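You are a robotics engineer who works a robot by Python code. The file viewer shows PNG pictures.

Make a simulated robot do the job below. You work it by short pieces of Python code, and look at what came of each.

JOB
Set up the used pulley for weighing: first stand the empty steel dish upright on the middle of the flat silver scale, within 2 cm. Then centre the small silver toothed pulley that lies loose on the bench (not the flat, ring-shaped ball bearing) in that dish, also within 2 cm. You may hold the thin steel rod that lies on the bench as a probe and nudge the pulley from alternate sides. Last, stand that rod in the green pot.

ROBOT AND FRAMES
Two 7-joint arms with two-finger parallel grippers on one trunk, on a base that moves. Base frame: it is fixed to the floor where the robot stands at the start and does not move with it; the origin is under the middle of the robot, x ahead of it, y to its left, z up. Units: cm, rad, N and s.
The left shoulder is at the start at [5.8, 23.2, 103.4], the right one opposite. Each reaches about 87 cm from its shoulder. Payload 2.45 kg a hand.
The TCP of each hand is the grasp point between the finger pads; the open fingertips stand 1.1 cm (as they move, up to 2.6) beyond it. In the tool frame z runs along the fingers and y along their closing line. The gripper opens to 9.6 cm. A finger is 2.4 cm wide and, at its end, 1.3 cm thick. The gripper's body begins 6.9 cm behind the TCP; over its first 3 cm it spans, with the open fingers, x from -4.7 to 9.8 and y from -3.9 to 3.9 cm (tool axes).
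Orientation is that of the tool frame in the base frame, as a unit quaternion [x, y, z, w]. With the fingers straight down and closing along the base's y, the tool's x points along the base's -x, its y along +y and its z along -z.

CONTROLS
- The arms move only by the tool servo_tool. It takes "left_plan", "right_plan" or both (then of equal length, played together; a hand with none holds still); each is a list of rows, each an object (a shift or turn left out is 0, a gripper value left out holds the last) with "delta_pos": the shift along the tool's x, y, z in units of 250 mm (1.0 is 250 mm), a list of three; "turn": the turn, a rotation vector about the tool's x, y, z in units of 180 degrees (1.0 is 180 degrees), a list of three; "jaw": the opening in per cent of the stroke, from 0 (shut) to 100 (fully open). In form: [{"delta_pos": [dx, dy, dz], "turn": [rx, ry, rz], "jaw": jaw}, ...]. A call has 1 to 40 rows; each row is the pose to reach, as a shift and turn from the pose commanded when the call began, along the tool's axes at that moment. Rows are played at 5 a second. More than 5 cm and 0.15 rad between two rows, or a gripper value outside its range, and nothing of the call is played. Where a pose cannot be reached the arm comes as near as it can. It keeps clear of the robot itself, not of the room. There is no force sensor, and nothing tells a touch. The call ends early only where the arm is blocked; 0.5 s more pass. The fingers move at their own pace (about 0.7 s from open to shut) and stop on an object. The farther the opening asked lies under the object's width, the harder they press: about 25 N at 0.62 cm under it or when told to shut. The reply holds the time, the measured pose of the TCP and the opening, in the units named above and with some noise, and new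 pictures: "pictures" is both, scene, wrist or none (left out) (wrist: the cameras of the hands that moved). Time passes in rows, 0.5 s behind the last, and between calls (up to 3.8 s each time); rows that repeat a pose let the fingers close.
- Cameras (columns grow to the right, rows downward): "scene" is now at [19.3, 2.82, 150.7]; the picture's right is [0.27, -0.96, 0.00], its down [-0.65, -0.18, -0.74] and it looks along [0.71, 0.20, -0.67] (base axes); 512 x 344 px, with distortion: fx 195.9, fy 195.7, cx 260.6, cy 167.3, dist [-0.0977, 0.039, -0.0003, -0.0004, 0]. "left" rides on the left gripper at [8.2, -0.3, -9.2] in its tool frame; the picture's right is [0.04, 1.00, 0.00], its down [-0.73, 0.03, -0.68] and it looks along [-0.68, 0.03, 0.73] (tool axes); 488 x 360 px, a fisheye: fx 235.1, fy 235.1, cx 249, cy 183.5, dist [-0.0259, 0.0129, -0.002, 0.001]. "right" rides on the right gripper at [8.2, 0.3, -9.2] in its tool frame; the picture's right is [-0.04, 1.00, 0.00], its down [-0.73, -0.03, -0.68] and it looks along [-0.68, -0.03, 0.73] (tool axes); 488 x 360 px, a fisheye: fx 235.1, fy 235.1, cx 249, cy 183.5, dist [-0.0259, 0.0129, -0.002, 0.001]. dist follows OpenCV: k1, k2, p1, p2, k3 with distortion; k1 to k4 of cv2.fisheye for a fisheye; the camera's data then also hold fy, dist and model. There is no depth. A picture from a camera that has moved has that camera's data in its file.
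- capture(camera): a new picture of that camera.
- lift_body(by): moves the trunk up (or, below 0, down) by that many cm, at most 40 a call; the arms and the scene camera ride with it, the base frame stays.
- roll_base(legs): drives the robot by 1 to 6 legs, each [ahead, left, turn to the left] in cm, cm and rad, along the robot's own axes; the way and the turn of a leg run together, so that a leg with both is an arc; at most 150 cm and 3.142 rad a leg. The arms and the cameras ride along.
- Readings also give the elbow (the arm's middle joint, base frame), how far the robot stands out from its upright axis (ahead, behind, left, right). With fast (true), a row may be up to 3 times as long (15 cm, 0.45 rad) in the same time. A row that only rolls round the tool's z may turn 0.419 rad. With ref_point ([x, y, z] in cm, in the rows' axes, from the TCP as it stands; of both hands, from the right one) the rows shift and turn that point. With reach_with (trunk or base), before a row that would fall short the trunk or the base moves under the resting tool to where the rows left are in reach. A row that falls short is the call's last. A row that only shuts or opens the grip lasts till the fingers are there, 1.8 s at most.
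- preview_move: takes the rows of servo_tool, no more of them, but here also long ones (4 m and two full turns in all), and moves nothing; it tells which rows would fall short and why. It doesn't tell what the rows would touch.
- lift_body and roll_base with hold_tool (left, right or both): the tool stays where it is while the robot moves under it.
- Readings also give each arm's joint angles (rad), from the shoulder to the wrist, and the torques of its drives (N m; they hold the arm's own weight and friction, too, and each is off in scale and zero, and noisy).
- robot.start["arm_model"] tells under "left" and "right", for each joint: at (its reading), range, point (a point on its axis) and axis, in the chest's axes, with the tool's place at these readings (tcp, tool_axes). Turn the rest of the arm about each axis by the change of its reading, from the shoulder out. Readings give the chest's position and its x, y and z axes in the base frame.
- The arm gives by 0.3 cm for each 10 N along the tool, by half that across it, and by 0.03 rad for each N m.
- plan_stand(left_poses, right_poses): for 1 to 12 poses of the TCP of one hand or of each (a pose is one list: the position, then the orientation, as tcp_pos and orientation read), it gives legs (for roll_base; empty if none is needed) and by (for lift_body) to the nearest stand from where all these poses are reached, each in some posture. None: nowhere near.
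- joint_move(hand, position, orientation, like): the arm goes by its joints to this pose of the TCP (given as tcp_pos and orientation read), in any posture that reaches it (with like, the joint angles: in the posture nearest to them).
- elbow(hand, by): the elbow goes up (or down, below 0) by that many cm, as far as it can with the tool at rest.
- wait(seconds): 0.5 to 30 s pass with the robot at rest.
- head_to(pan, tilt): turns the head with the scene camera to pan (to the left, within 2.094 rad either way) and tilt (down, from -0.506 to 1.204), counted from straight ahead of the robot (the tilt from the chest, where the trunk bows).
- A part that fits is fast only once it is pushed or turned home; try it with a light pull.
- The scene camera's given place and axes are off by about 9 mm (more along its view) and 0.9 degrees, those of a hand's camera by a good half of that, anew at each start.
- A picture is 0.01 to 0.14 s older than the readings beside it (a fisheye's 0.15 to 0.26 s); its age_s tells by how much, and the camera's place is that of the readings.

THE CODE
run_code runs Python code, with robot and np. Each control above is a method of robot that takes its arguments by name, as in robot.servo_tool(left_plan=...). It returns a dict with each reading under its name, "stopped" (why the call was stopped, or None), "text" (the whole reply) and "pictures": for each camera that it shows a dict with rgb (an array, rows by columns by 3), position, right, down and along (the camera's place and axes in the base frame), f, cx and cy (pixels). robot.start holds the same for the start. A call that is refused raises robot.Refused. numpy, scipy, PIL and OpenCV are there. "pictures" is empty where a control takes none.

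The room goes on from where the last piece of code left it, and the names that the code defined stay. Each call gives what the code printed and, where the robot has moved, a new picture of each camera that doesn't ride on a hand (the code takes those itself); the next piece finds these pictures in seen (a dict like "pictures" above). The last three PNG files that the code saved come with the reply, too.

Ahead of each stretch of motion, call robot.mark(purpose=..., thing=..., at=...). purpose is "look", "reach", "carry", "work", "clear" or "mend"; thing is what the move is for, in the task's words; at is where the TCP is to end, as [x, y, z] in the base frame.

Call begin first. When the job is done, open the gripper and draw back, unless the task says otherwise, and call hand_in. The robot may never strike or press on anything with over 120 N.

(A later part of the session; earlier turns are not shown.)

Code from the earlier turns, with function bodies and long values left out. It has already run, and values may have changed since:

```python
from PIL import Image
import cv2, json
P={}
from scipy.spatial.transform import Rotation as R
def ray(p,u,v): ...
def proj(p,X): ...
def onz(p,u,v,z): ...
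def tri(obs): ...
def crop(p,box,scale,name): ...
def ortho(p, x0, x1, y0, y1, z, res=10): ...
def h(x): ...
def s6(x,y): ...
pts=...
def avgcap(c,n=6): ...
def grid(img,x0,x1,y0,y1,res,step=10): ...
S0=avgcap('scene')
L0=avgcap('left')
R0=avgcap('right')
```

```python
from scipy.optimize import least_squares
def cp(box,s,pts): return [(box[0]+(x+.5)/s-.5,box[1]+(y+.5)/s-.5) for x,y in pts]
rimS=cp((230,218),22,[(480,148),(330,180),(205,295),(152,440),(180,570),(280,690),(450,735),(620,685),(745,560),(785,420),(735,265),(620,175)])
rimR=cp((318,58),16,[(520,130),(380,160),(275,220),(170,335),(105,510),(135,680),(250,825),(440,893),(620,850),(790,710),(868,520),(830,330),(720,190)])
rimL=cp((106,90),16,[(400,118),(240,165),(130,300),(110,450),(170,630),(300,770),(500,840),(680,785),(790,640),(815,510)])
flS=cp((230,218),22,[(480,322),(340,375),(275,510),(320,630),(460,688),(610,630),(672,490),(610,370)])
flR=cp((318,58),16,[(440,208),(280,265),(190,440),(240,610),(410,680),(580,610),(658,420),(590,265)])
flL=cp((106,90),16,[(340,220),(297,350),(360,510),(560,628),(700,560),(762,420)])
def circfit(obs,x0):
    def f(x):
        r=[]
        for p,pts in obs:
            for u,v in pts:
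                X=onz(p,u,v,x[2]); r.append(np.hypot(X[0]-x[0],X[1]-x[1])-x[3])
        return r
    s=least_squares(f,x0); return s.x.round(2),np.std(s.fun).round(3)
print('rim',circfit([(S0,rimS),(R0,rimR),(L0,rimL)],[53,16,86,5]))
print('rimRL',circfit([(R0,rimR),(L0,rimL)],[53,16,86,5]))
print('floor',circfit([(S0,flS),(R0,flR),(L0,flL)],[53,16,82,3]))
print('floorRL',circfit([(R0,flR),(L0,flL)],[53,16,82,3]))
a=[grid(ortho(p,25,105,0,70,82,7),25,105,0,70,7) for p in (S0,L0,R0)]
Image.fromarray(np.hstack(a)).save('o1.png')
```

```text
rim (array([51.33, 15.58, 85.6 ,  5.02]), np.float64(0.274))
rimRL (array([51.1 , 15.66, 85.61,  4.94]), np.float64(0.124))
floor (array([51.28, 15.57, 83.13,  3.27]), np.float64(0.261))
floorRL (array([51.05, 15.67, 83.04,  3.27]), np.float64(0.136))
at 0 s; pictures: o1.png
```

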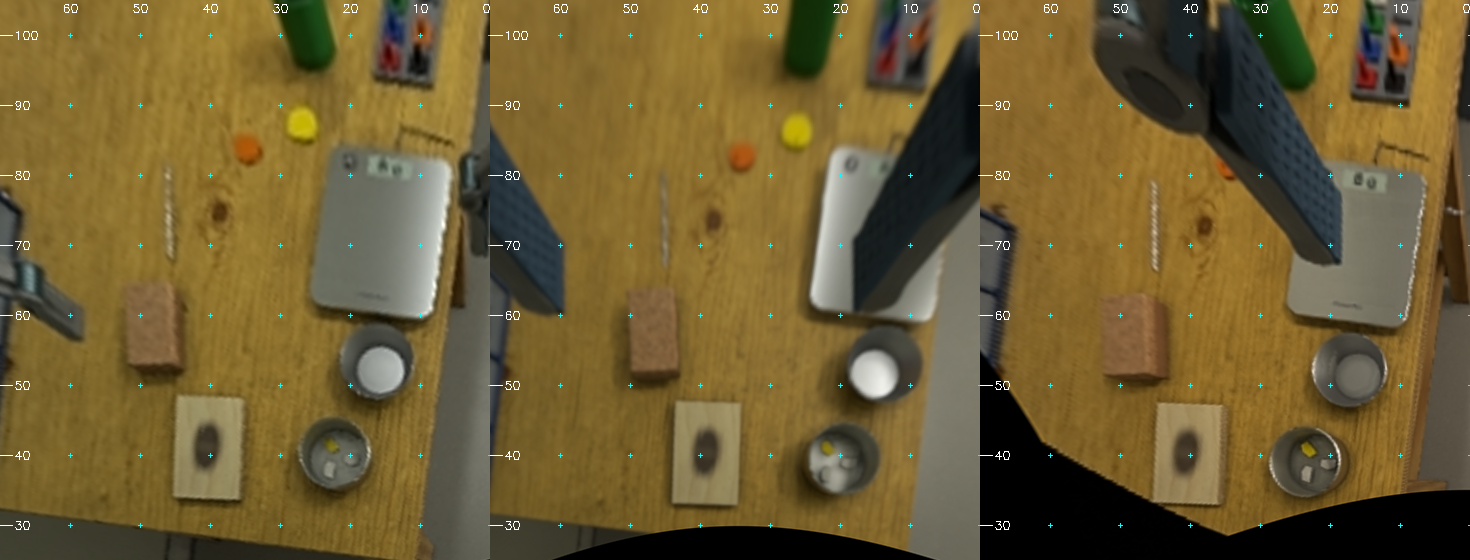

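```python
from scipy.spatial.transform import Slerp
from scipy.interpolate import PchipInterpolator, CubicSpline
st=robot.start
CMD={hd:[np.array(st[hd+'_tcp_pos'],float),R.from_quat(st[hd+'_orientation']),100.] for hd in ('left','right')}
LAST=st
RD=R.from_quat([0,1,0,0])
def rows_from(hd,poses):
    p0,r0,_=CMD[hd]; out=[]
    for p,r,j in poses:
        out.append({'delta_pos':(r0.inv().apply(np.array(p)-p0)/25).tolist(),'turn':((r0.inv()*r).as_rotvec()/np.pi).tolist(),'jaw':float(np.clip(j,0,100))})
    return out
def path(hd,wps,v=4.0,w=0.125,nmin=2,start=None):
    """smooth path through waypoints (pos,rot,jaw); eased at both ends"""
    W=[start or CMD[hd]]+[[np.array(p,float),r,j] for p,r,j in wps]
    d=[max(np.linalg.norm(b[0]-a[0])/v,(a[1].inv()*b[1]).magnitude()/w,1e-3) for a,b in zip(W,W[1:])]
    s=np.r_[0,np.cumsum(d)]
    fp=PchipInterpolator(s,np.array([a[0] for a in W])); fr=Slerp(s,R.concatenate([a[1] for a in W])); js=[a[2] for a in W]
    n=max(nmin,int(np.ceil(s[-1]*1.2)))
    while True:
        t=np.linspace(0,1,400); a=min(.5,max(.15,2.5/n))
        vel=np.minimum(1,np.minimum(t,1-t)/a); vel=np.sin(vel*np.pi/2); c=np.r_[0,np.cumsum((vel[1:]+vel[:-1])/2)]; c/=c[-1]
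        u=np.clip(np.interp(np.arange(0,n+1)/n,t,c)*s[-1],0,s[-1])
        ps=fp(u); rs=fr(u)
        dp=np.linalg.norm(np.diff(ps,axis=0),axis=1).max(); dr=(rs[:-1].inv()*rs[1:]).magnitude().max()
        if dp<=min(4.9,v*1.15) and dr<=min(.148,w*1.15): break
        n+=1
    return [(ps[i],rs[i],float(np.interp(u[i],s,js))) for i in range(1,n+1)]
def show(r,hds=('left','right')):
    print('t',r.get('clock'),'stopped',r.get('stopped'))
    for hd in hds:
        p=np.array(r[hd+'_tcp_pos']); q=R.from_quat(r[hd+'_orientation'])
        print(hd,p,'err',(p-CMD[hd][0]).round(2),'rot err',(q*CMD[hd][1].inv()).as_rotvec().round(3),'grip',r[hd+'_grip_width'],'elbow',r[hd+'_elbow'],'q',r[hd+'_joint angles'])
    print('base',r['robot x, y, heading'],'chest',r['chest position'],'out',r['stands out'])
def play(hd,poses,**kw):
    global LAST
    for i in range(0,len(poses),40):
        ch=poses[i:i+40]
        r=robot.servo_tool(**{hd+'_plan':rows_from(hd,ch)},**kw); LAST=r
        CMD[hd]=[np.array(ch[-1][0],float),ch[-1][1],ch[-1][2]]
        if r['stopped']: print(r['text']); break
    show(r,(hd,)); return r
def preview(hd,poses):
    r=robot.preview_move(**{hd+'_plan':rows_from(hd,poses)}); print(r['text']); return r
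al=np.radians(31)
Rg=R.from_rotvec([al,0,0])*RD
zt=Rg.apply([0,0,1]); print(zt)
rim=np.array([51.15,15.65-4.95,85.6])
tip=rim+1.5*zt; G=tip-2.6*zt; PRE=G-7*zt
print(G,PRE)
pp=path('right',[(PRE,Rg,28)]); print(len(pp))
preview('right',pp+[(G,Rg,28),(G+[0,0,5],Rg,0),(G+[19,-1,5],Rg,0),(G+[19,-1,1.5],Rg,0)]);
```

```text
[ 0.          0.51503807 -0.8571673 ]
[51.15       10.13345812 86.54288403] [51.15        6.52819159 92.54305514]
8
right hand would fall short: row 11, 12 (row 11: the arm is stretched; short by 1.5 cm and 0.0 rad; the last pose is in reach with the trunk moved by -10.0 cm; with reach_with the robot looks for a place from which the rows are in reach)
at 0 s; pictures: scene
```

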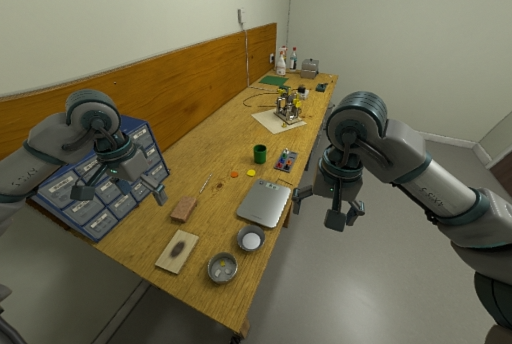

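```python
def dishgrasp(c,rr,zr,yaw,al,depth=1.5):
    Rz=R.from_rotvec([0,0,yaw]); Rg=Rz*R.from_rotvec([al,0,0])*RD; zt=Rg.apply([0,0,1])
    rim=np.array([c[0],c[1],zr])+Rz.apply([0,-rr,0]); G=rim+(depth-2.6)*zt
    return G,Rg,zt
for yw in (-15,-25,-35,-45):
    G,Rg,zt=dishgrasp((51.15,15.65),4.95,85.6,np.radians(yw),al)
    pp=path('right',[(G-7*zt,Rg,28)]); print(yw,len(pp),G)
    preview('right',pp+[(G,Rg,28),(G+[0,0,5],Rg,0),(G+[19,-1,5],Rg,0),(G+[19,-1,1.5],Rg,0),(G+[21.5,-1,1.5],Rg,0)]);
```

```text
-15 8 [49.7222139  10.32142972 86.54288403]
every row is in reach
-25 8 [48.81860866 10.65031513 86.54288403]
every row is in reach
-35 8 [47.98584157 11.13111344 86.54288403]
every row is in reach
-45 10 [47.24921583 11.74921583 86.54288403]
every row is in reach
at 0 s; pictures: scene
```

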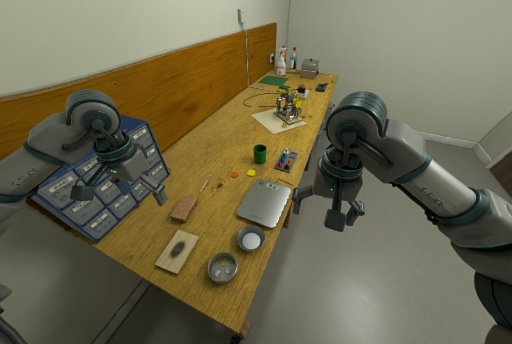

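```python
YAW=np.radians(-25)
G,Rg,zt=dishgrasp((51.15,15.65),4.95,85.6,YAW,al)
robot.mark(purpose='reach',thing='empty steel dish',at=G.round(1).tolist())
r=play('right',path('right',[(G-7*zt,Rg,25)]))
R1=avgcap('right'); S1=avgcap('scene'); RS1=r
crop(R1,(0,0,488,360),3,'r.png')
print({k:v for k,v in R1.items() if k!='rgb'})
```

```text
t 2.6 stopped None
right [47.35  7.32 92.73] err [ 0.06 -0.06  0.19] rot err [ 0.002 -0.002  0.003] grip 2.41 elbow [37.3, -33.7, 112.27] q [2.053, 0.405, -1.669, 1.932, -1.541, 0.993, -1.129]
base [0.09, 0.06, 0.001] chest [4.36, 0.22, 103.4] out [50.4, 31.1, 59.6, 39.8]
{'position': array([ 37.94,   6.65, 100.76]), 'right': array([0.3943, 0.7604, 0.5159]), 'down': array([ 0.5075, -0.6483,  0.5675]), 'along': array([ 0.7661,  0.0381, -0.6417]), 'f': 235.1, 'cx': 249.0, 'cy': 183.5, 'fy': 235.1, 'dist': array([-0.0259,  0.0129, -0.002 ,  0.001 ]), 'model': 'fisheye', 'age_s': 0.215}
at 3 s; pictures: scene, r.png
```

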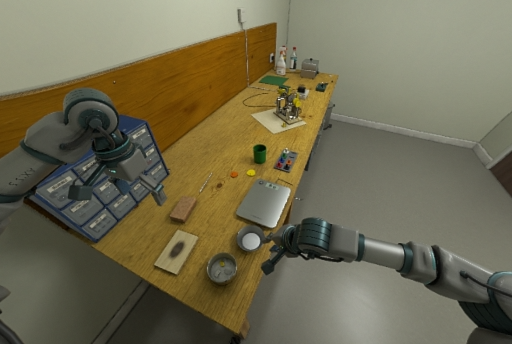

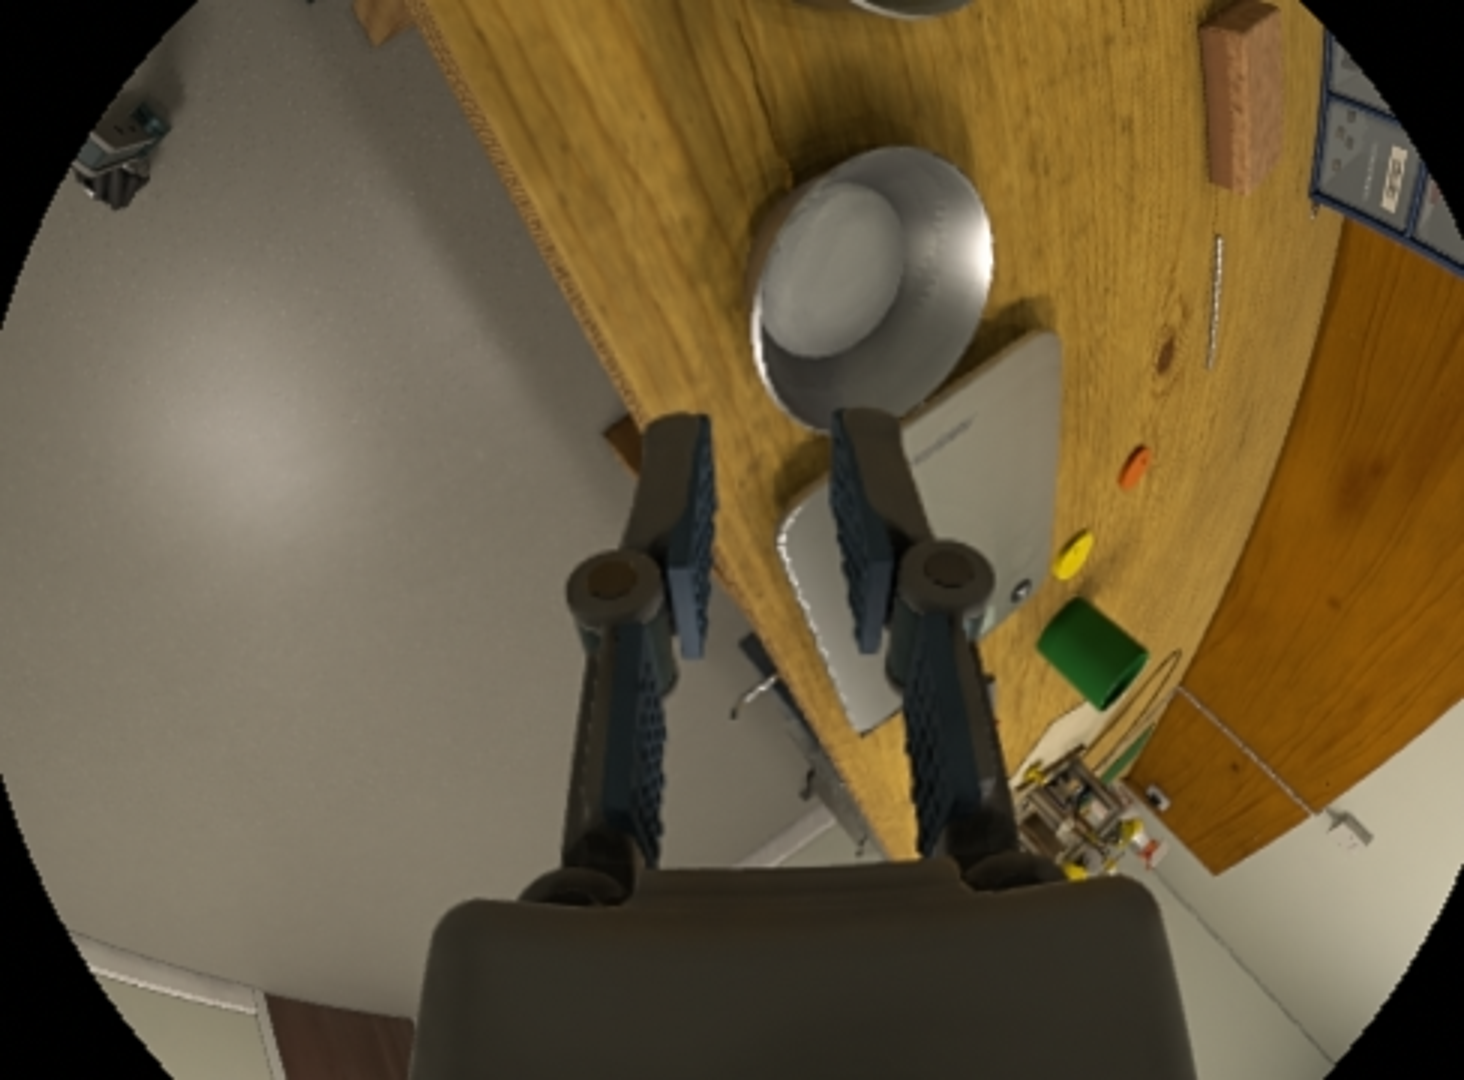

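```python
crop(R1,(235,40,345,150),10,'a.png')
crop(R1,(180,125,340,225),8,'b.png')
crop(R0,(105,140,415,250),5,'c.png')
```

```text
at 3 s; pictures: a.png, b.png, c.png
```

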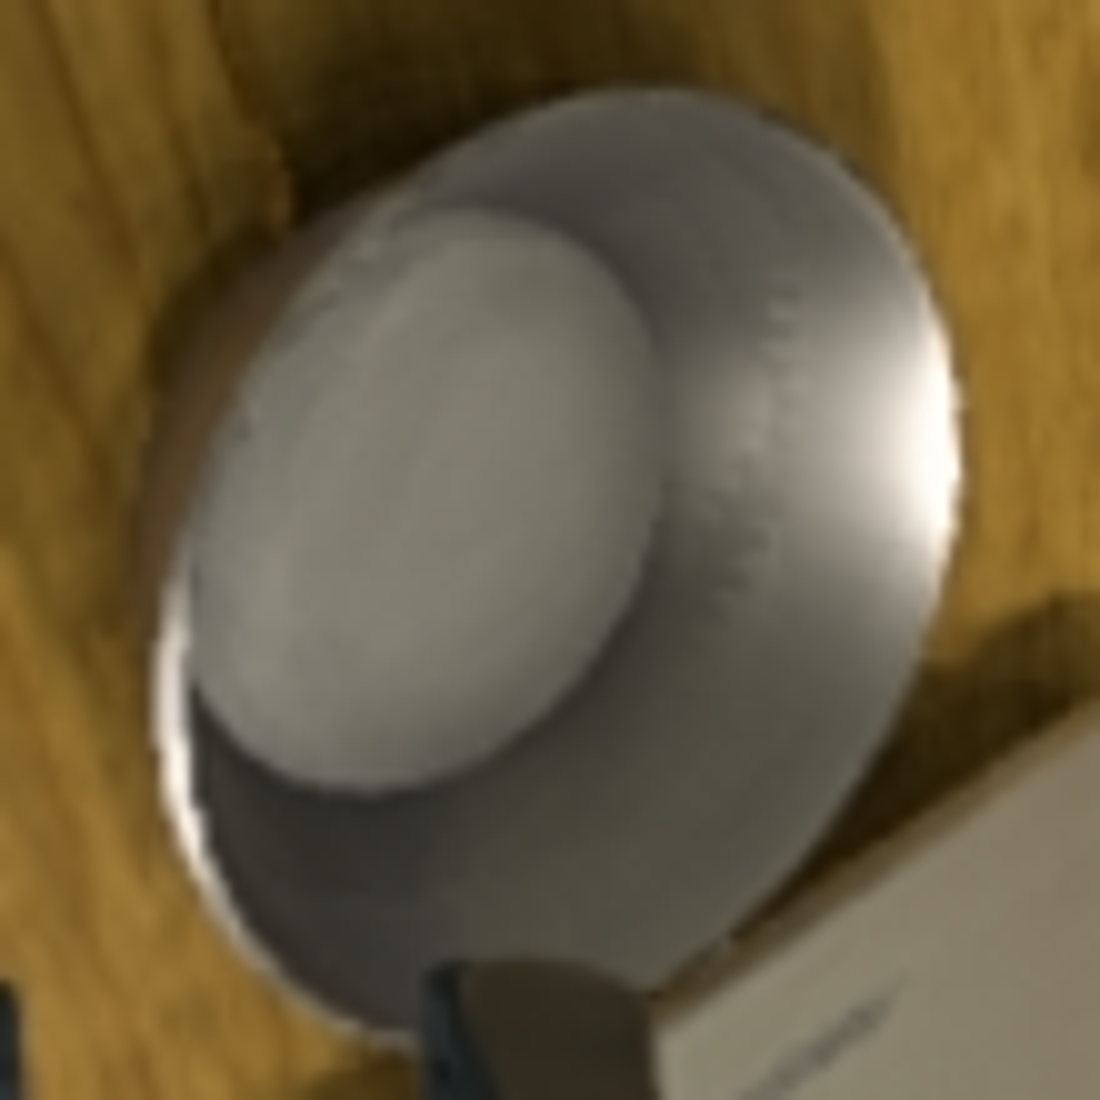

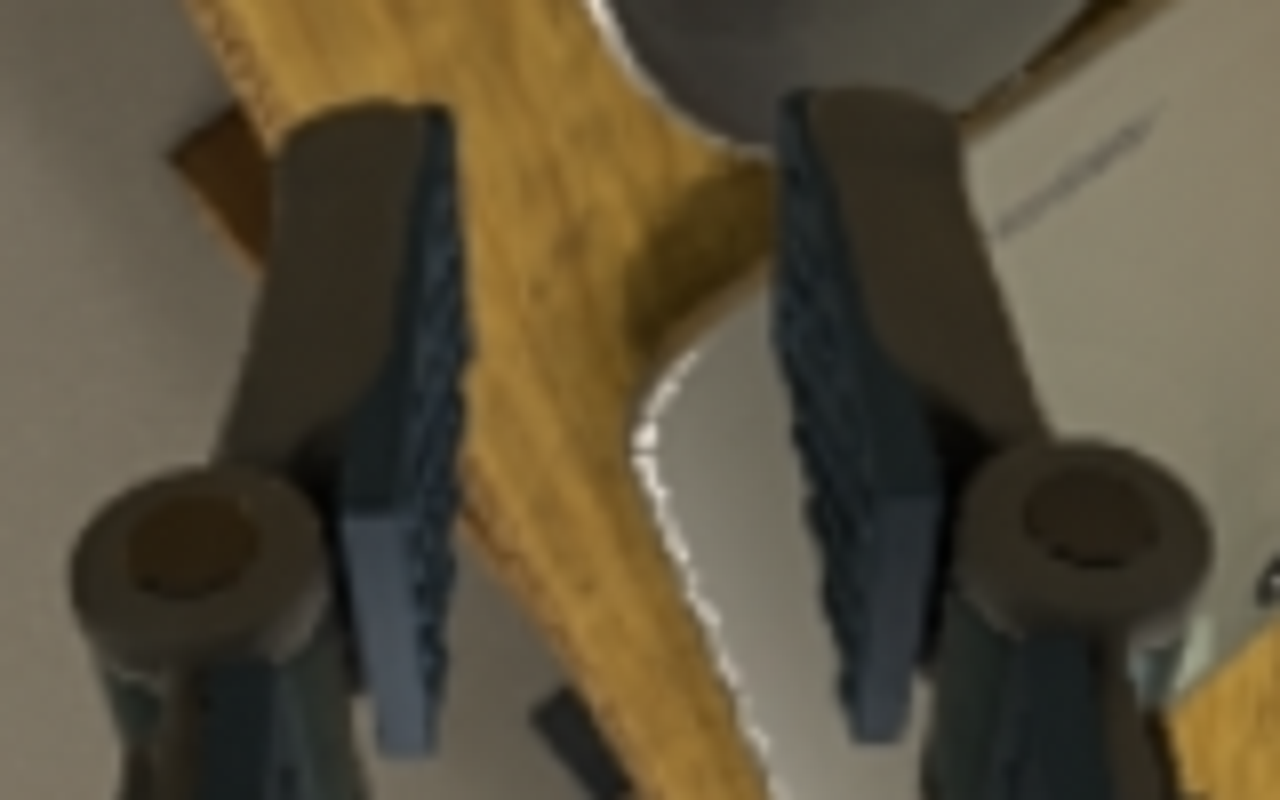

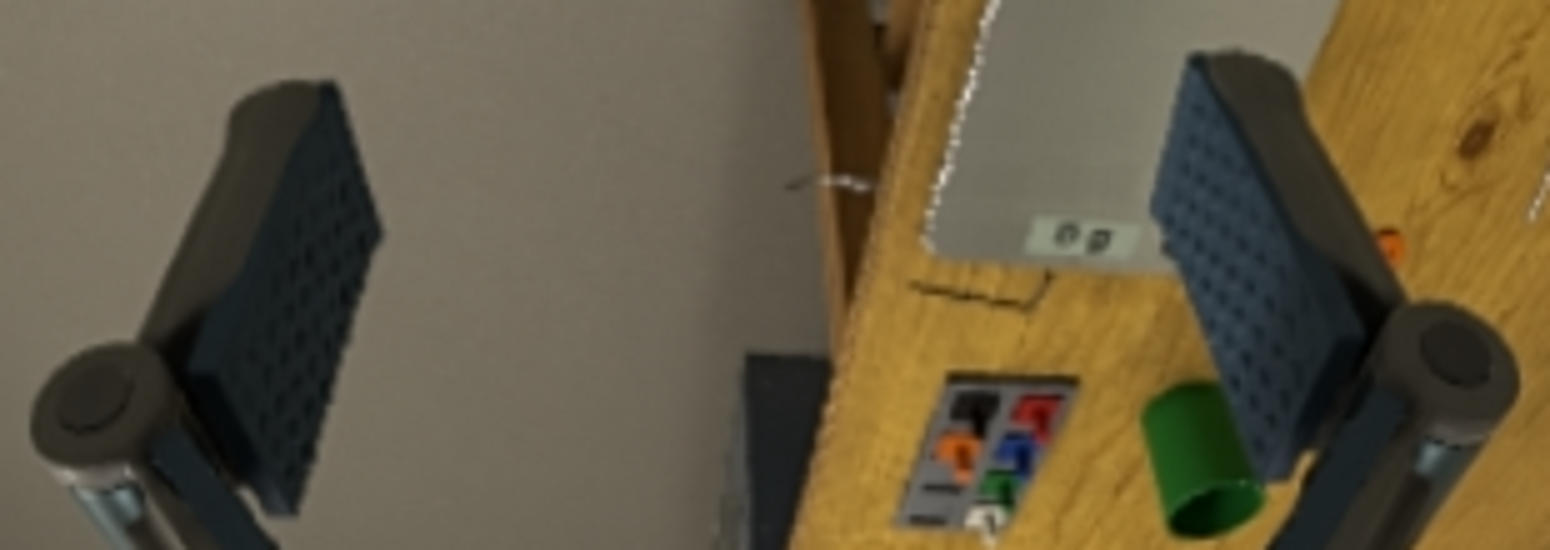

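```python
a=[grid(ortho(p,45,95,20,56,82.5,14),45,95,20,56,14,5) for p in (S0,L0,R0,R1)]
Image.fromarray(np.hstack(a[:2])).save('o1.png');Image.fromarray(np.hstack(a[2:])).save('o2.png')
a=[grid(ortho(p,25,90,0,32,82.5,12),25,90,0,32,12,5) for p in (S0,L0,R0,R1)]
Image.fromarray(np.hstack(a)).save('o3.png')
```

```text
at 3 s; pictures: o1.png, o2.png, o3.png
```

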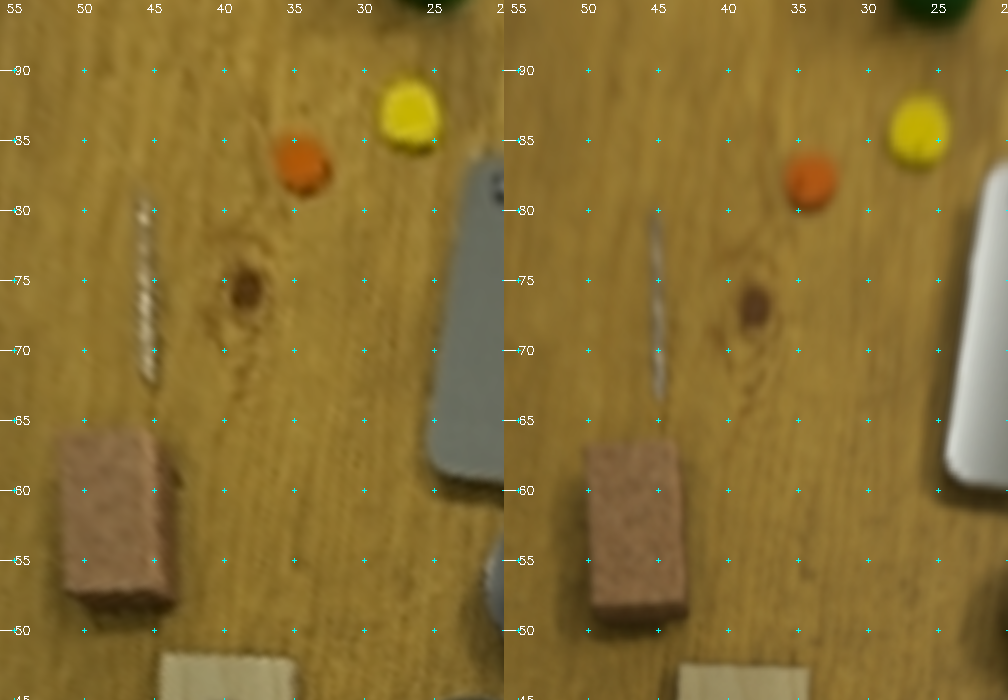

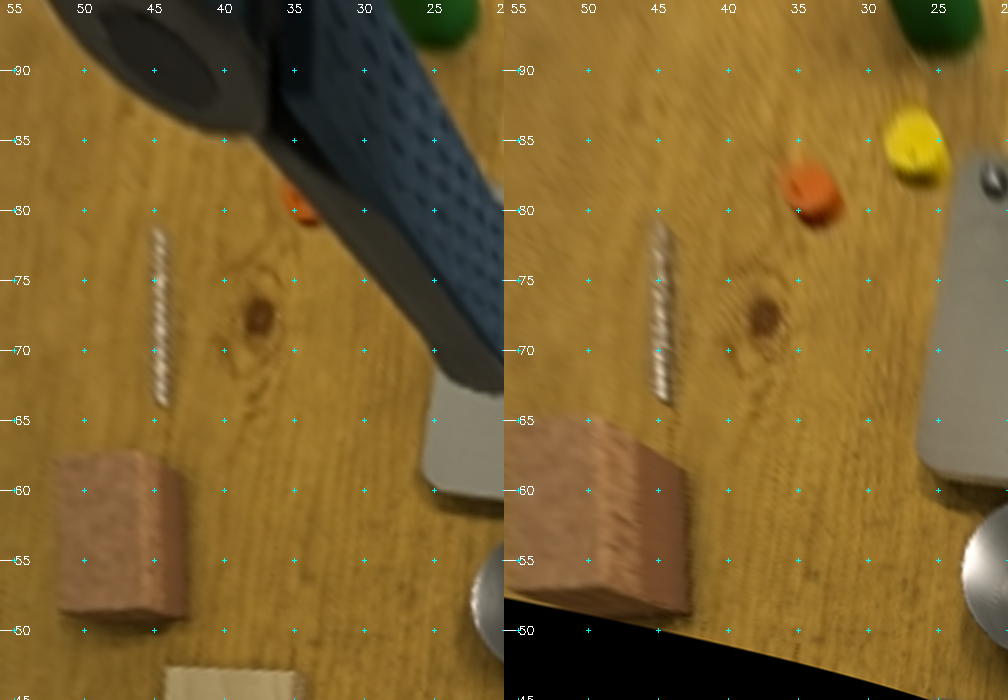

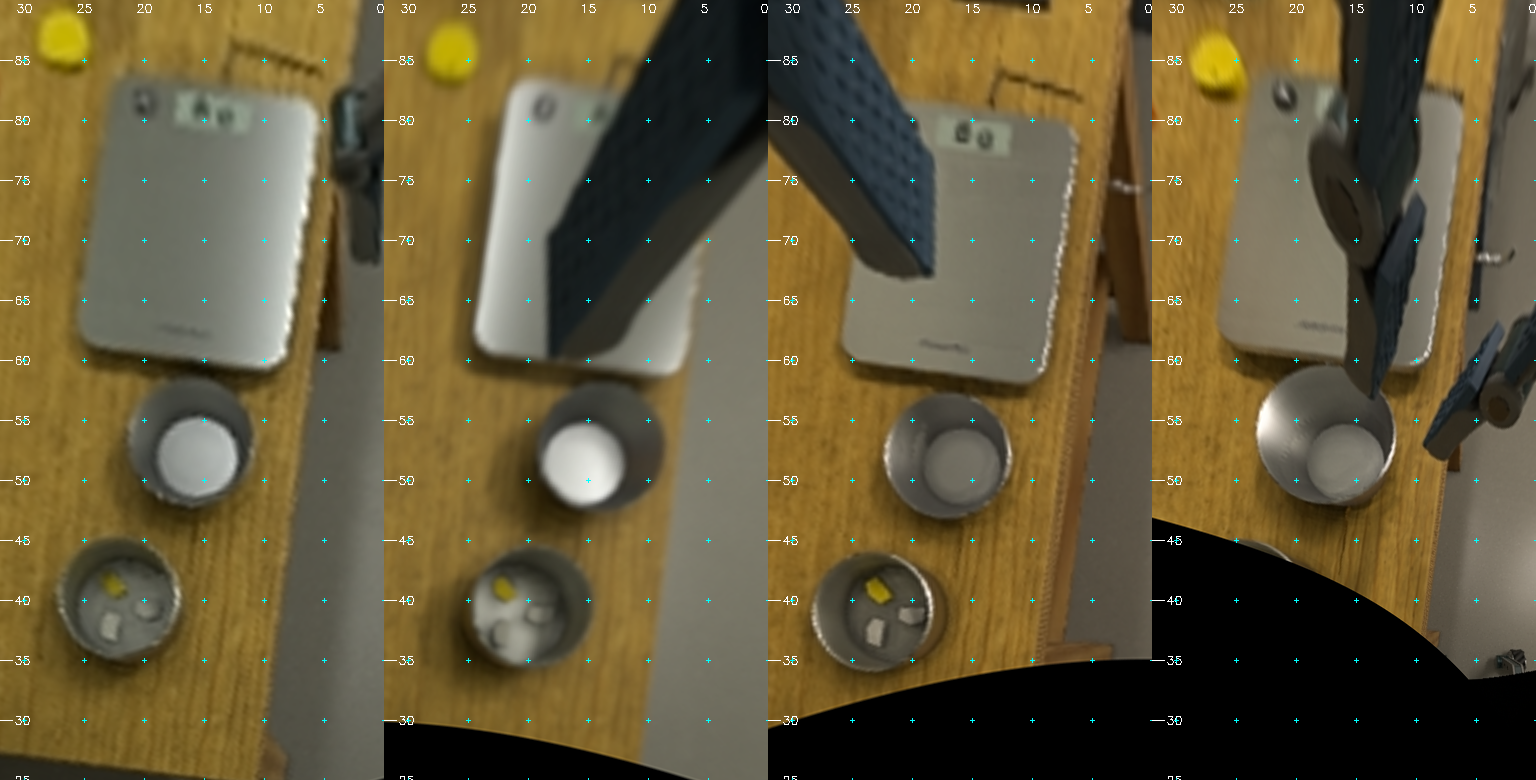

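```python
def o2px(p,c,r,x1,y1,res,z=82.5): return tuple(proj(p,[x1-r/res,y1-c/res,z])[0])
def A(p,c,r): return o2px(p,c%504,r,95,56,14)
def B(p,c,r): return o2px(p,c%384,r,90,32,12)
V={'S0':(S0,'scene'),'L0':(L0,'left'),'R0':(R0,'right'),'R1':(R1,'right')}
OBS={ # name:(on bench?, {view:px})
'knot':(0.0,{'S0':A(S0,246,289),'L0':A(L0,755,308),'R0':A(R0,259,316),'R1':A(R1,765,316)}),
'speck':(0.0,{'S0':A(S0,306,560),'L0':A(L0,807,573),'R0':A(R0,308,580),'R1':A(R1,812,577)}),
'rodn':(0.25,{'S0':A(S0,149,386),'L0':A(L0,659,402),'R0':A(R0,163,406),'R1':A(R1,663,403)}),
'rodf':(0.25,{'S0':A(S0,143,196),'L0':A(L0,656,214),'R0':A(R0,159,229),'R1':A(R1,660,225)}),
'yel':(None,{'S0':A(S0,410,113),'L0':A(L0,919,129),'R1':A(R1,913,141)}),
'ora':(None,{'S0':A(S0,302,162),'L0':A(L0,812,181),'R1':A(R1,808,188)}),
'btn':(None,{'S0':B(S0,144,102),'L0':B(L0,544,108),'R1':B(R1,1284,95)}),
'disp':(None,{'S0':B(S0,213,112),'R0':B(R0,974,135)}),
'ybit':(None,{'S0':B(S0,113,585),'L0':B(L0,504,589),'R0':B(R0,878,591)}),
'spot':(None,{'S0':s6(225,778),'L0':(h(515),h(116)),'R0':(h(887),h(113))}),
'woodc':(None,{'S0':A(S0,161,654),'L0':A(L0,679,665),'R0':A(R0,165,667)}),
}
rimR1=cp((235,40),10,[(650,86),(520,115),(420,170),(300,285),(215,440),(165,600),(155,740),(200,900),(290,1000),(400,1048),(720,945),(830,820),(920,650),(962,470),(935,310),(860,175),(770,110)])
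flR1=cp((235,40),10,[(470,207),(570,235),(645,330),(665,450),(640,580),(570,700),(460,775),(360,795),(270,770),(200,695)])
CIRC={'rim':{'S0':rimS,'R0':rimR,'L0':rimL,'R1':rimR1},'fl':{'S0':flS,'R0':flR,'L0':flL,'R1':flR1}}
# nominal mount of right camera in tool frame
Rt=R.from_quat(st['right_orientation'])
MR={k:(Rt.inv().apply(P['right'][k]-(np.array(st['right_tcp_pos']) if k=='position' else 0))) for k in ('position','right','down','along')}
print(MR)
MRc=dict(P['right']); MRc.update(MR); MRc['rgb']=None
def adj(p,x):
    M=np.stack([p['right'],p['down'],p['along']],1); U,_,Vt=np.linalg.svd(M); M=U@Vt
    M2=M@R.from_rotvec(x[3:6]).as_matrix(); q=dict(p)
    q['position']=p['position']+M@x[:3]; q['right'],q['down'],q['along']=M2.T; return q
f1=cp((180,125),8,[(448,107),(472,345),(412,512),(435,755),(782,95),(775,335),(870,497),(852,742)])
f0=cp((105,140),5,[(333,82),(384,235),(218,378),(297,515),(1190,55),(1150,212),(1330,343),(1260,482)])
def fing(w,zt,a,L): return [[sx*a,sy*w/2,z] for sy in (-1,1) for z in (zt,zt-L) for sx in (1,-1)]
names=list(OBS)
def unpack(x):
    m={'scene':x[0:6],'left':x[6:12],'right':x[12:18]}
    return m,x[18],x[19:25],x[25:30],x[30:].reshape(-1,3)
def res(x):
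    m,zb,d,fg,X=unpack(x); r=[]
    C={k:adj(p,m[c]) for k,(p,c) in V.items()}
    for c,(sp,sr) in {'scene':(.6,.01),'left':(.33,.006),'right':(.33,.006)}.items(): r+=list(m[c][:3]/sp)+list(m[c][3:]/sr)
    for n,Xi in zip(names,X):
        hh,ob=OBS[n]
        if hh is not None: r.append((Xi[2]-zb-hh)/.05)
        for k,uv in ob.items(): r+=list((proj(C[k],Xi)[0]-uv)/.6)
    for nm,(z,rad) in {'rim':d[2:4],'fl':d[4:6]}.items():
        for k,pts in CIRC[nm].items():
            for u,v in pts:
                Y=onz(C[k],u,v,z); r.append((np.hypot(Y[0]-d[0],Y[1]-d[1])-rad)/(np.linalg.norm(Y-C[k]['position'])/220*1.0))
    mc=adj(MRc,m['right'])
    r+=list(((proj(mc,fing(9.61+fg[4],fg[0],fg[2],fg[3]))-f0)/1.0).ravel())+list(((proj(mc,fing(2.41+fg[4],fg[1],fg[2],fg[3]))-f1)/1.0).ravel())
    r+=[(fg[0]-1.1)/.1,(fg[1]-2.52)/.1,(fg[2]-1.15)/.1,fg[4]/.1]
    return np.array(r)
X0=[tri([(V[k][0],*uv) for k,uv in OBS[n][1].items()])[0] for n in names]
x0=np.r_[np.zeros(18),82.5,51,15.6,85.6,5,83,3.3,1.1,2.5,1.1,4,0,np.ravel(X0)]
s=least_squares(res,x0,loss='soft_l1'); m,zb,d,fg,X=unpack(s.x)
sd=np.sqrt(np.diag(np.linalg.inv(s.jac.T@s.jac)))
np.set_printoptions(precision=3,suppress=True,linewidth=150)
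print(m,zb,d,fg,'rms',np.sqrt(np.mean(s.fun**2))); print(sd[12:30]); print(dict(zip(names,X.round(2))))
print('wall angle',np.degrees(np.arctan2(d[3]-.1-d[5],d[2]-d[4])))
print(s.fun[-36:])
```

```text
{'position': array([ 8.28838344,  0.4       , -9.18344162]), 'right': array([-3.94005212e-02,  9.99200000e-01,  2.21199479e-04]), 'down': array([-0.73224033, -0.0287    , -0.68056584]), 'along': array([-0.67996684, -0.0269    ,  0.73274153])}
{'scene': array([-0.142,  0.269,  1.073, -0.011, -0.002, -0.001]), 'left': array([ 0.007, -0.079,  0.301,  0.003,  0.001,  0.005]), 'right': array([-0.604, -0.078, -0.201, -0.005,  0.002,  0.002])} 81.75281486844798 [51.342 15.551 84.854  5.025 82.159  3.279] [1.033 2.563 1.135 4.261 0.14 ] rms 0.509468537597006
[0.037 0.081 0.139 0.004 0.002 0.003 0.195 0.186 0.087 0.174 0.049 0.196 0.046 0.083 0.083 0.024 0.063 0.066]
{'knot': array([73.43, 38.06, 81.75]), 'speck': array([54.11, 34.41, 81.76]), 'rodn': array([66.56, 44.95, 82.  ]), 'rodf': array([79.69, 45.2 , 82.01]), 'yel': array([85.27, 26.47, 82.3 ]), 'ora': array([81.77, 34.02, 82.29]), 'btn': array([78.82, 19.5 , 83.71]), 'disp': array([78.19, 14.07, 83.45]), 'ybit': array([40.74, 22.34, 82.67]), 'spot': array([40.24, 39.36, 83.06]), 'woodc': array([47.28, 43.51, 82.94])}
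wall angle 31.41247555432755
[-0.239  0.221 -1.467 -1.279  0.643 -0.365  0.401  0.422  0.749  0.388  1.161 -1.462 -0.358 -0.299 -1.051  0.994 -0.287 -0.032 -0.654 -0.23   0.182
 -0.238  1.424  0.441  1.02   0.169  0.635 -0.176 -0.708 -0.099 -1.887  0.538 -0.675  0.425 -0.152  1.4  ]
at 3 s; pictures: none, as the robot has not moved
```

```python
MOUNT=m; ZB=zb
def cap(c,n=5): return adj(avgcap(c,n),MOUNT[c])
G,Rg,zt=dishgrasp((51.34,15.55),4.93,84.85,YAW,al,1.7); print(G)
robot.mark(purpose='reach',thing='empty steel dish',at=G.round(1).tolist())
r=play('right',path('right',[(G-3.5*zt,Rg,20),(G,Rg,20)],v=2.2))
R2r=avgcap('right'); R2=adj(R2r,MOUNT['right'])
def circ(c,rad,n=90): t=np.linspace(0,2*np.pi,n); return np.stack([c[0]+rad*np.cos(t),c[1]+rad*np.sin(t),np.full(n,c[2])],-1)
def overlay(p,sets,name,box=None,s=3):
    box=box or (0,0,p['rgb'].shape[1],p['rgb'].shape[0])
    im=Image.fromarray(p['rgb']).crop(box); im=np.array(im.resize((im.width*s,im.height*s),Image.BICUBIC))
    for X in sets:
        for u,v in proj(p,X):
            cv2.circle(im,(int(round((u-box[0]+.5)*s-.5)),int(round((v-box[1]+.5)*s-.5))),1,(255,0,0),-1)
    Image.fromarray(im).save(name)
overlay(R2,[circ((d[0],d[1],d[2]),d[3]),circ((d[0],d[1],d[4]),d[5])],'r.png')
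```

```text
[49.061 10.662 85.621]
t 4.1 stopped None
right [48.99 10.48 85.88] err [-0.07 -0.18  0.26] rot err [-0.002 -0.001  0.003] grip 1.89 elbow [39.07, -30.45, 108.92] q [1.939, 0.295, -1.759, 1.833, -1.679, 0.901, -1.096]
base [0.1, 0.06, 0.001] chest [4.34, 0.25, 103.53] out [52.0, 31.1, 59.6, 36.1]
at 4 s; pictures: scene, r.png
```

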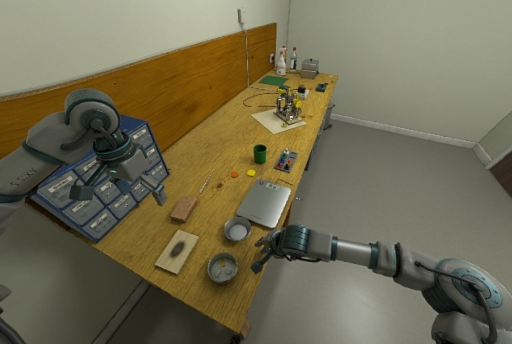

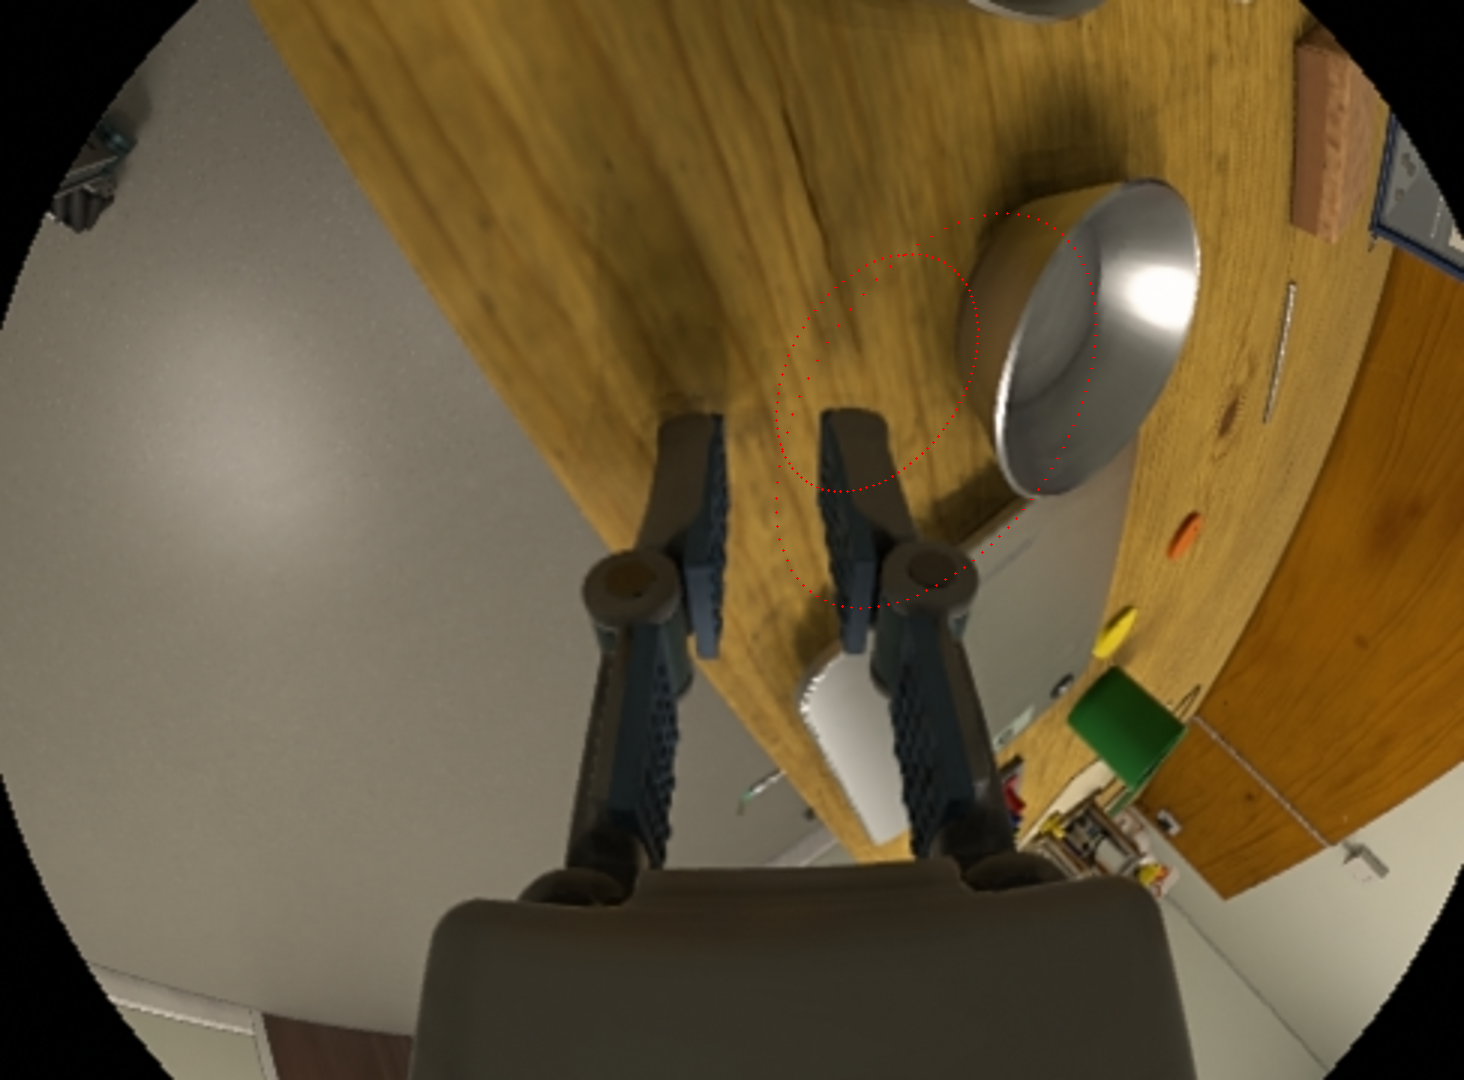

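```python
S2r=avgcap('scene'); L2r=avgcap('left')
crop(R2,(305,50,415,175),9,'a.png')
crop(S2r,(215,208,259,252),22,'b.png')
R1a=adj(R1,MOUNT['right'])
a=[grid(ortho(p,38,66,4,30,ZB,28),38,66,4,30,28,2) for p in (R1a,R2)]
Image.fromarray(np.hstack(a)).save('o1.png')
print(r['text'])
```

```text
clock: 4.1
left_tcp_pos: [39.91, 37.96, 114.59]
left_orientation: [0.0, 1.0, -0.001, -0.001]
left_grip_width: 9.62
left_joint angles: [2.902, 1.051, -2.087, 1.677, -0.983, 2.018, -2.525]
left_joint torques: [9.3, -7.87, 6.88, -2.77, -0.01, -0.05, 0.0]
left_elbow: [15.39, 51.45, 120.39]
right_tcp_pos: [48.99, 10.48, 85.88]
right_orientation: [0.207, 0.941, 0.26, 0.058]
right_grip_width: 1.89
right_joint angles: [1.939, 0.295, -1.759, 1.833, -1.679, 0.901, -1.096]
right_joint torques: [20.36, 1.99, 9.77, -1.56, -0.32, -0.9, -0.23]
right_elbow: [39.07, -30.45, 108.92]
right joints allow a turn about the tool's z of: [4.189, -1.92]
trunk travel left (down, up): [-20.4, 36.2]
robot x, y, heading: [0.1, 0.06, 0.001]
stands out: [52.0, 31.1, 59.6, 36.1]
chest position: [4.34, 0.25, 103.53]
chest axes: [[0.9821, -0.0004, -0.1884], [0.0, 1.0, -0.0024], [0.1884, 0.0023, 0.9821]]
head pan, tilt: [0.272, 0.731]
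at 4 s; pictures: a.png, b.png, o1.png
```

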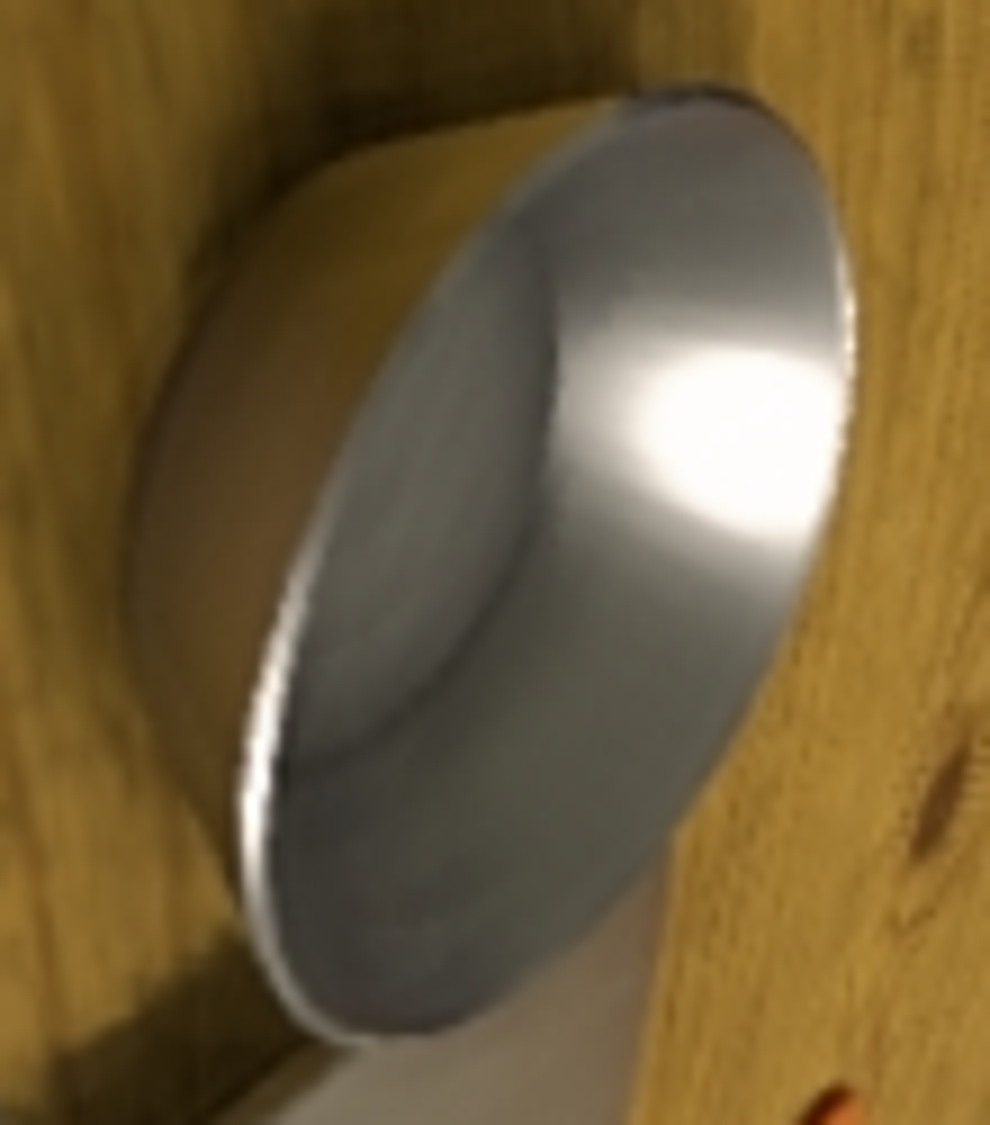

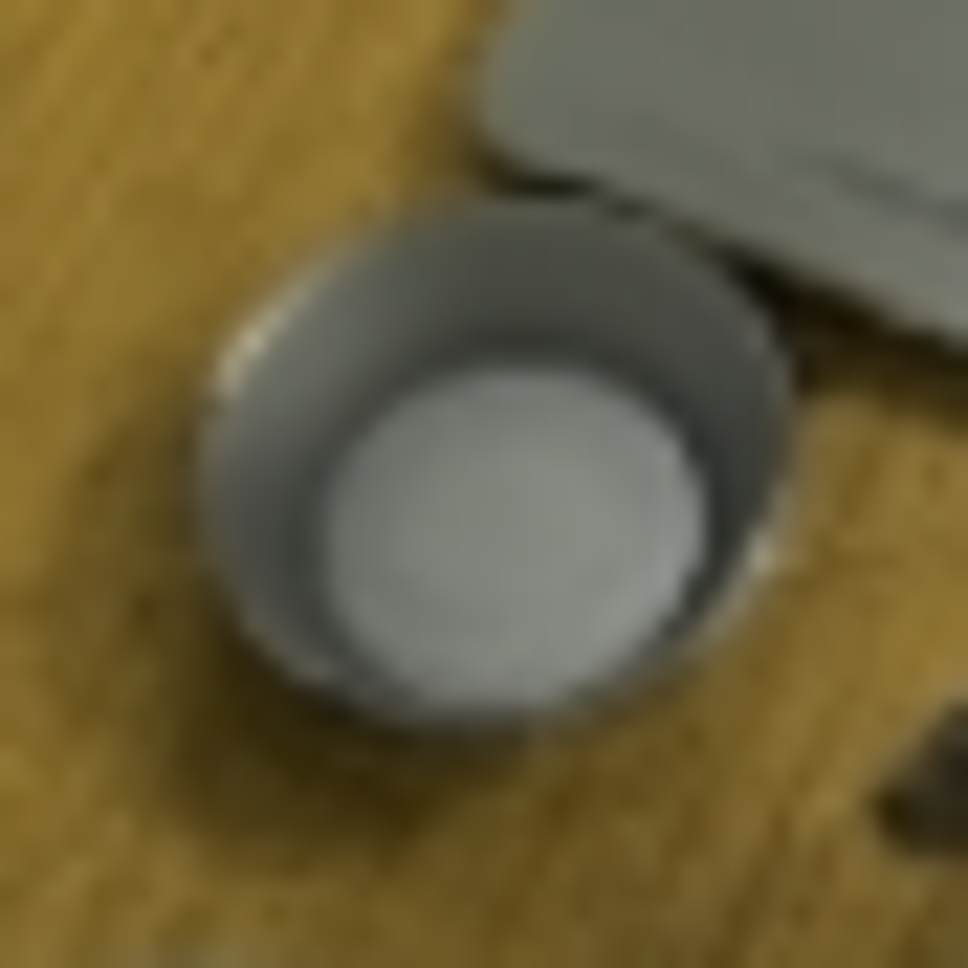

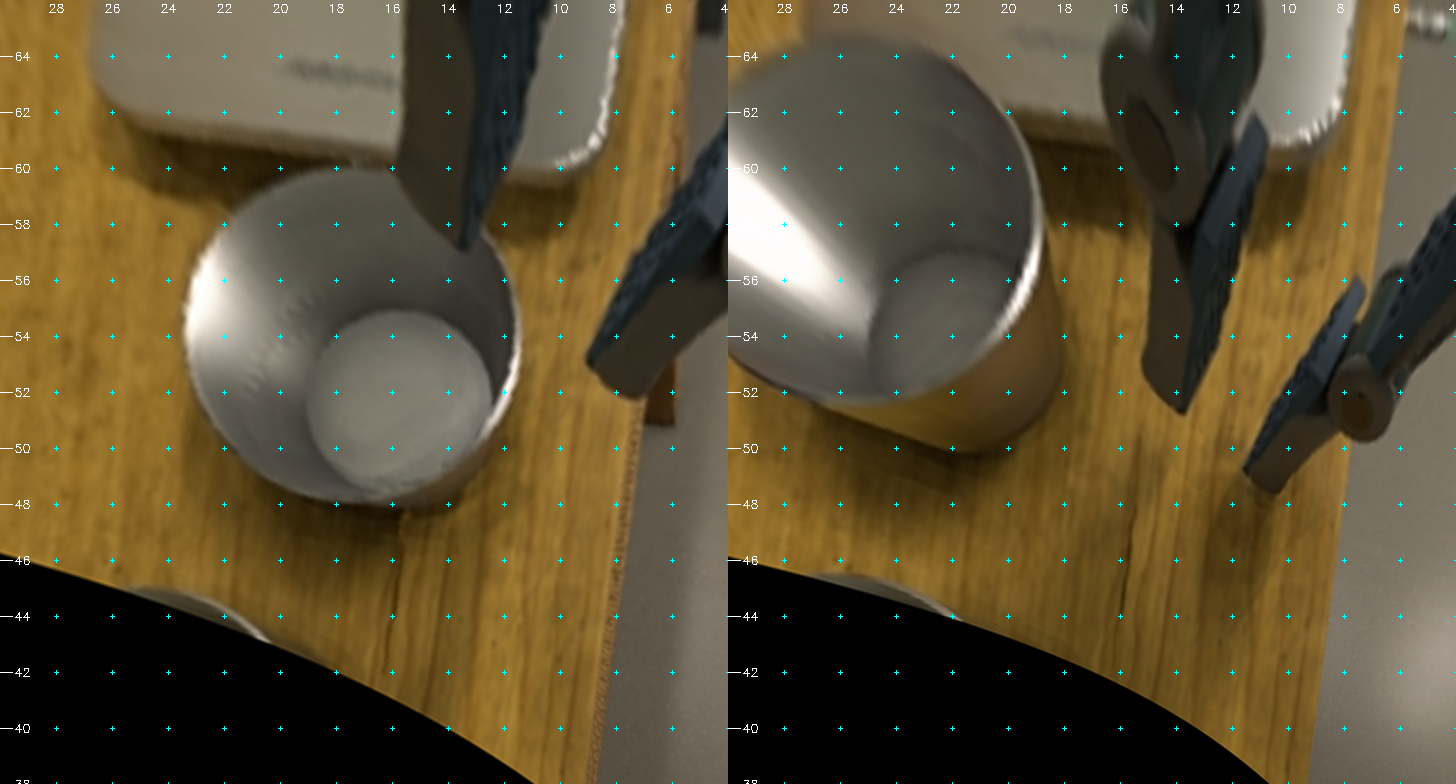

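```python
rimR2=cp((305,50),9,[(700,88),(790,135),(840,240),(856,340),(835,490),(780,650),(700,800),(600,920),(480,1015),(390,1042),(300,1010),(250,910),(240,800),(270,650),(330,480),(410,320),(500,200),(600,115)])
flR2=cp((305,50),9,[(530,240),(557,340),(545,490),(490,620),(400,725),(320,768)])
rimS2=cp((215,208),22,[(530,195),(390,228),(260,320),(197,470),(225,610),(320,700),(480,735),(650,685),(765,570),(800,430),(760,310),(660,225)])
S2=adj(S2r,MOUNT['scene'])
def circfix(obs,z,x0):
    def f(x): return [np.hypot(*(onz(p,u,v,z)[:2]-x[:2]))-x[2] for p,pts in obs for u,v in pts]
    s=least_squares(f,x0); return s.x.round(2),np.std(s.fun).round(3)
print(circfix([(R2,rimR2)],84.85,[53,21,5]),circfix([(R2,flR2)],82.16,[53,21,3.3]),circfix([(S2,rimS2)],84.85,[53,21,5]))
print(circfit([(R2,rimR2),(S2,rimS2)],[53,21,85,5]))
```

```text
(array([53.24, 21.37,  4.94]), np.float64(0.065)) (array([53.5 , 21.4 ,  3.15]), np.float64(0.041)) (array([53.26, 21.4 ,  5.04]), np.float64(0.055))
(array([53.31, 21.43, 84.8 ,  5.  ]), np.float64(0.075))
at 4 s; pictures: none, as the robot has not moved
```

```python
DC=np.array([53.28,21.39])
G,Rg,zt=dishgrasp(DC,4.9,84.85,YAW,al,1.7); print(G)
robot.mark(purpose='mend',thing='empty steel dish',at=G.round(1).tolist())
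r=play('right',path('right',[(G-3.2*zt,Rg,32)],v=1.8))
R3r=avgcap('right'); R3=adj(R3r,MOUNT['right'])
overlay(R3,[circ((*DC,84.85),5.0),circ((*DC,82.16),3.28)],'r.png',box=(170,30,400,240),s=5)
```

```text
[51.013 16.529 85.621]
t 5.8 stopped None
right [50.28 15.02 88.49] err [-0.04 -0.02  0.13] rot err [ 0.004 -0.003 -0.002] grip 3.01 elbow [39.58, -26.15, 109.61] q [1.958, 0.173, -1.707, 1.684, -1.614, 0.942, -1.131]
base [0.09, 0.06, 0.001] chest [4.37, 0.27, 103.52] out [53.3, 31.1, 59.7, 31.6]
at 6 s; pictures: scene, r.png
```

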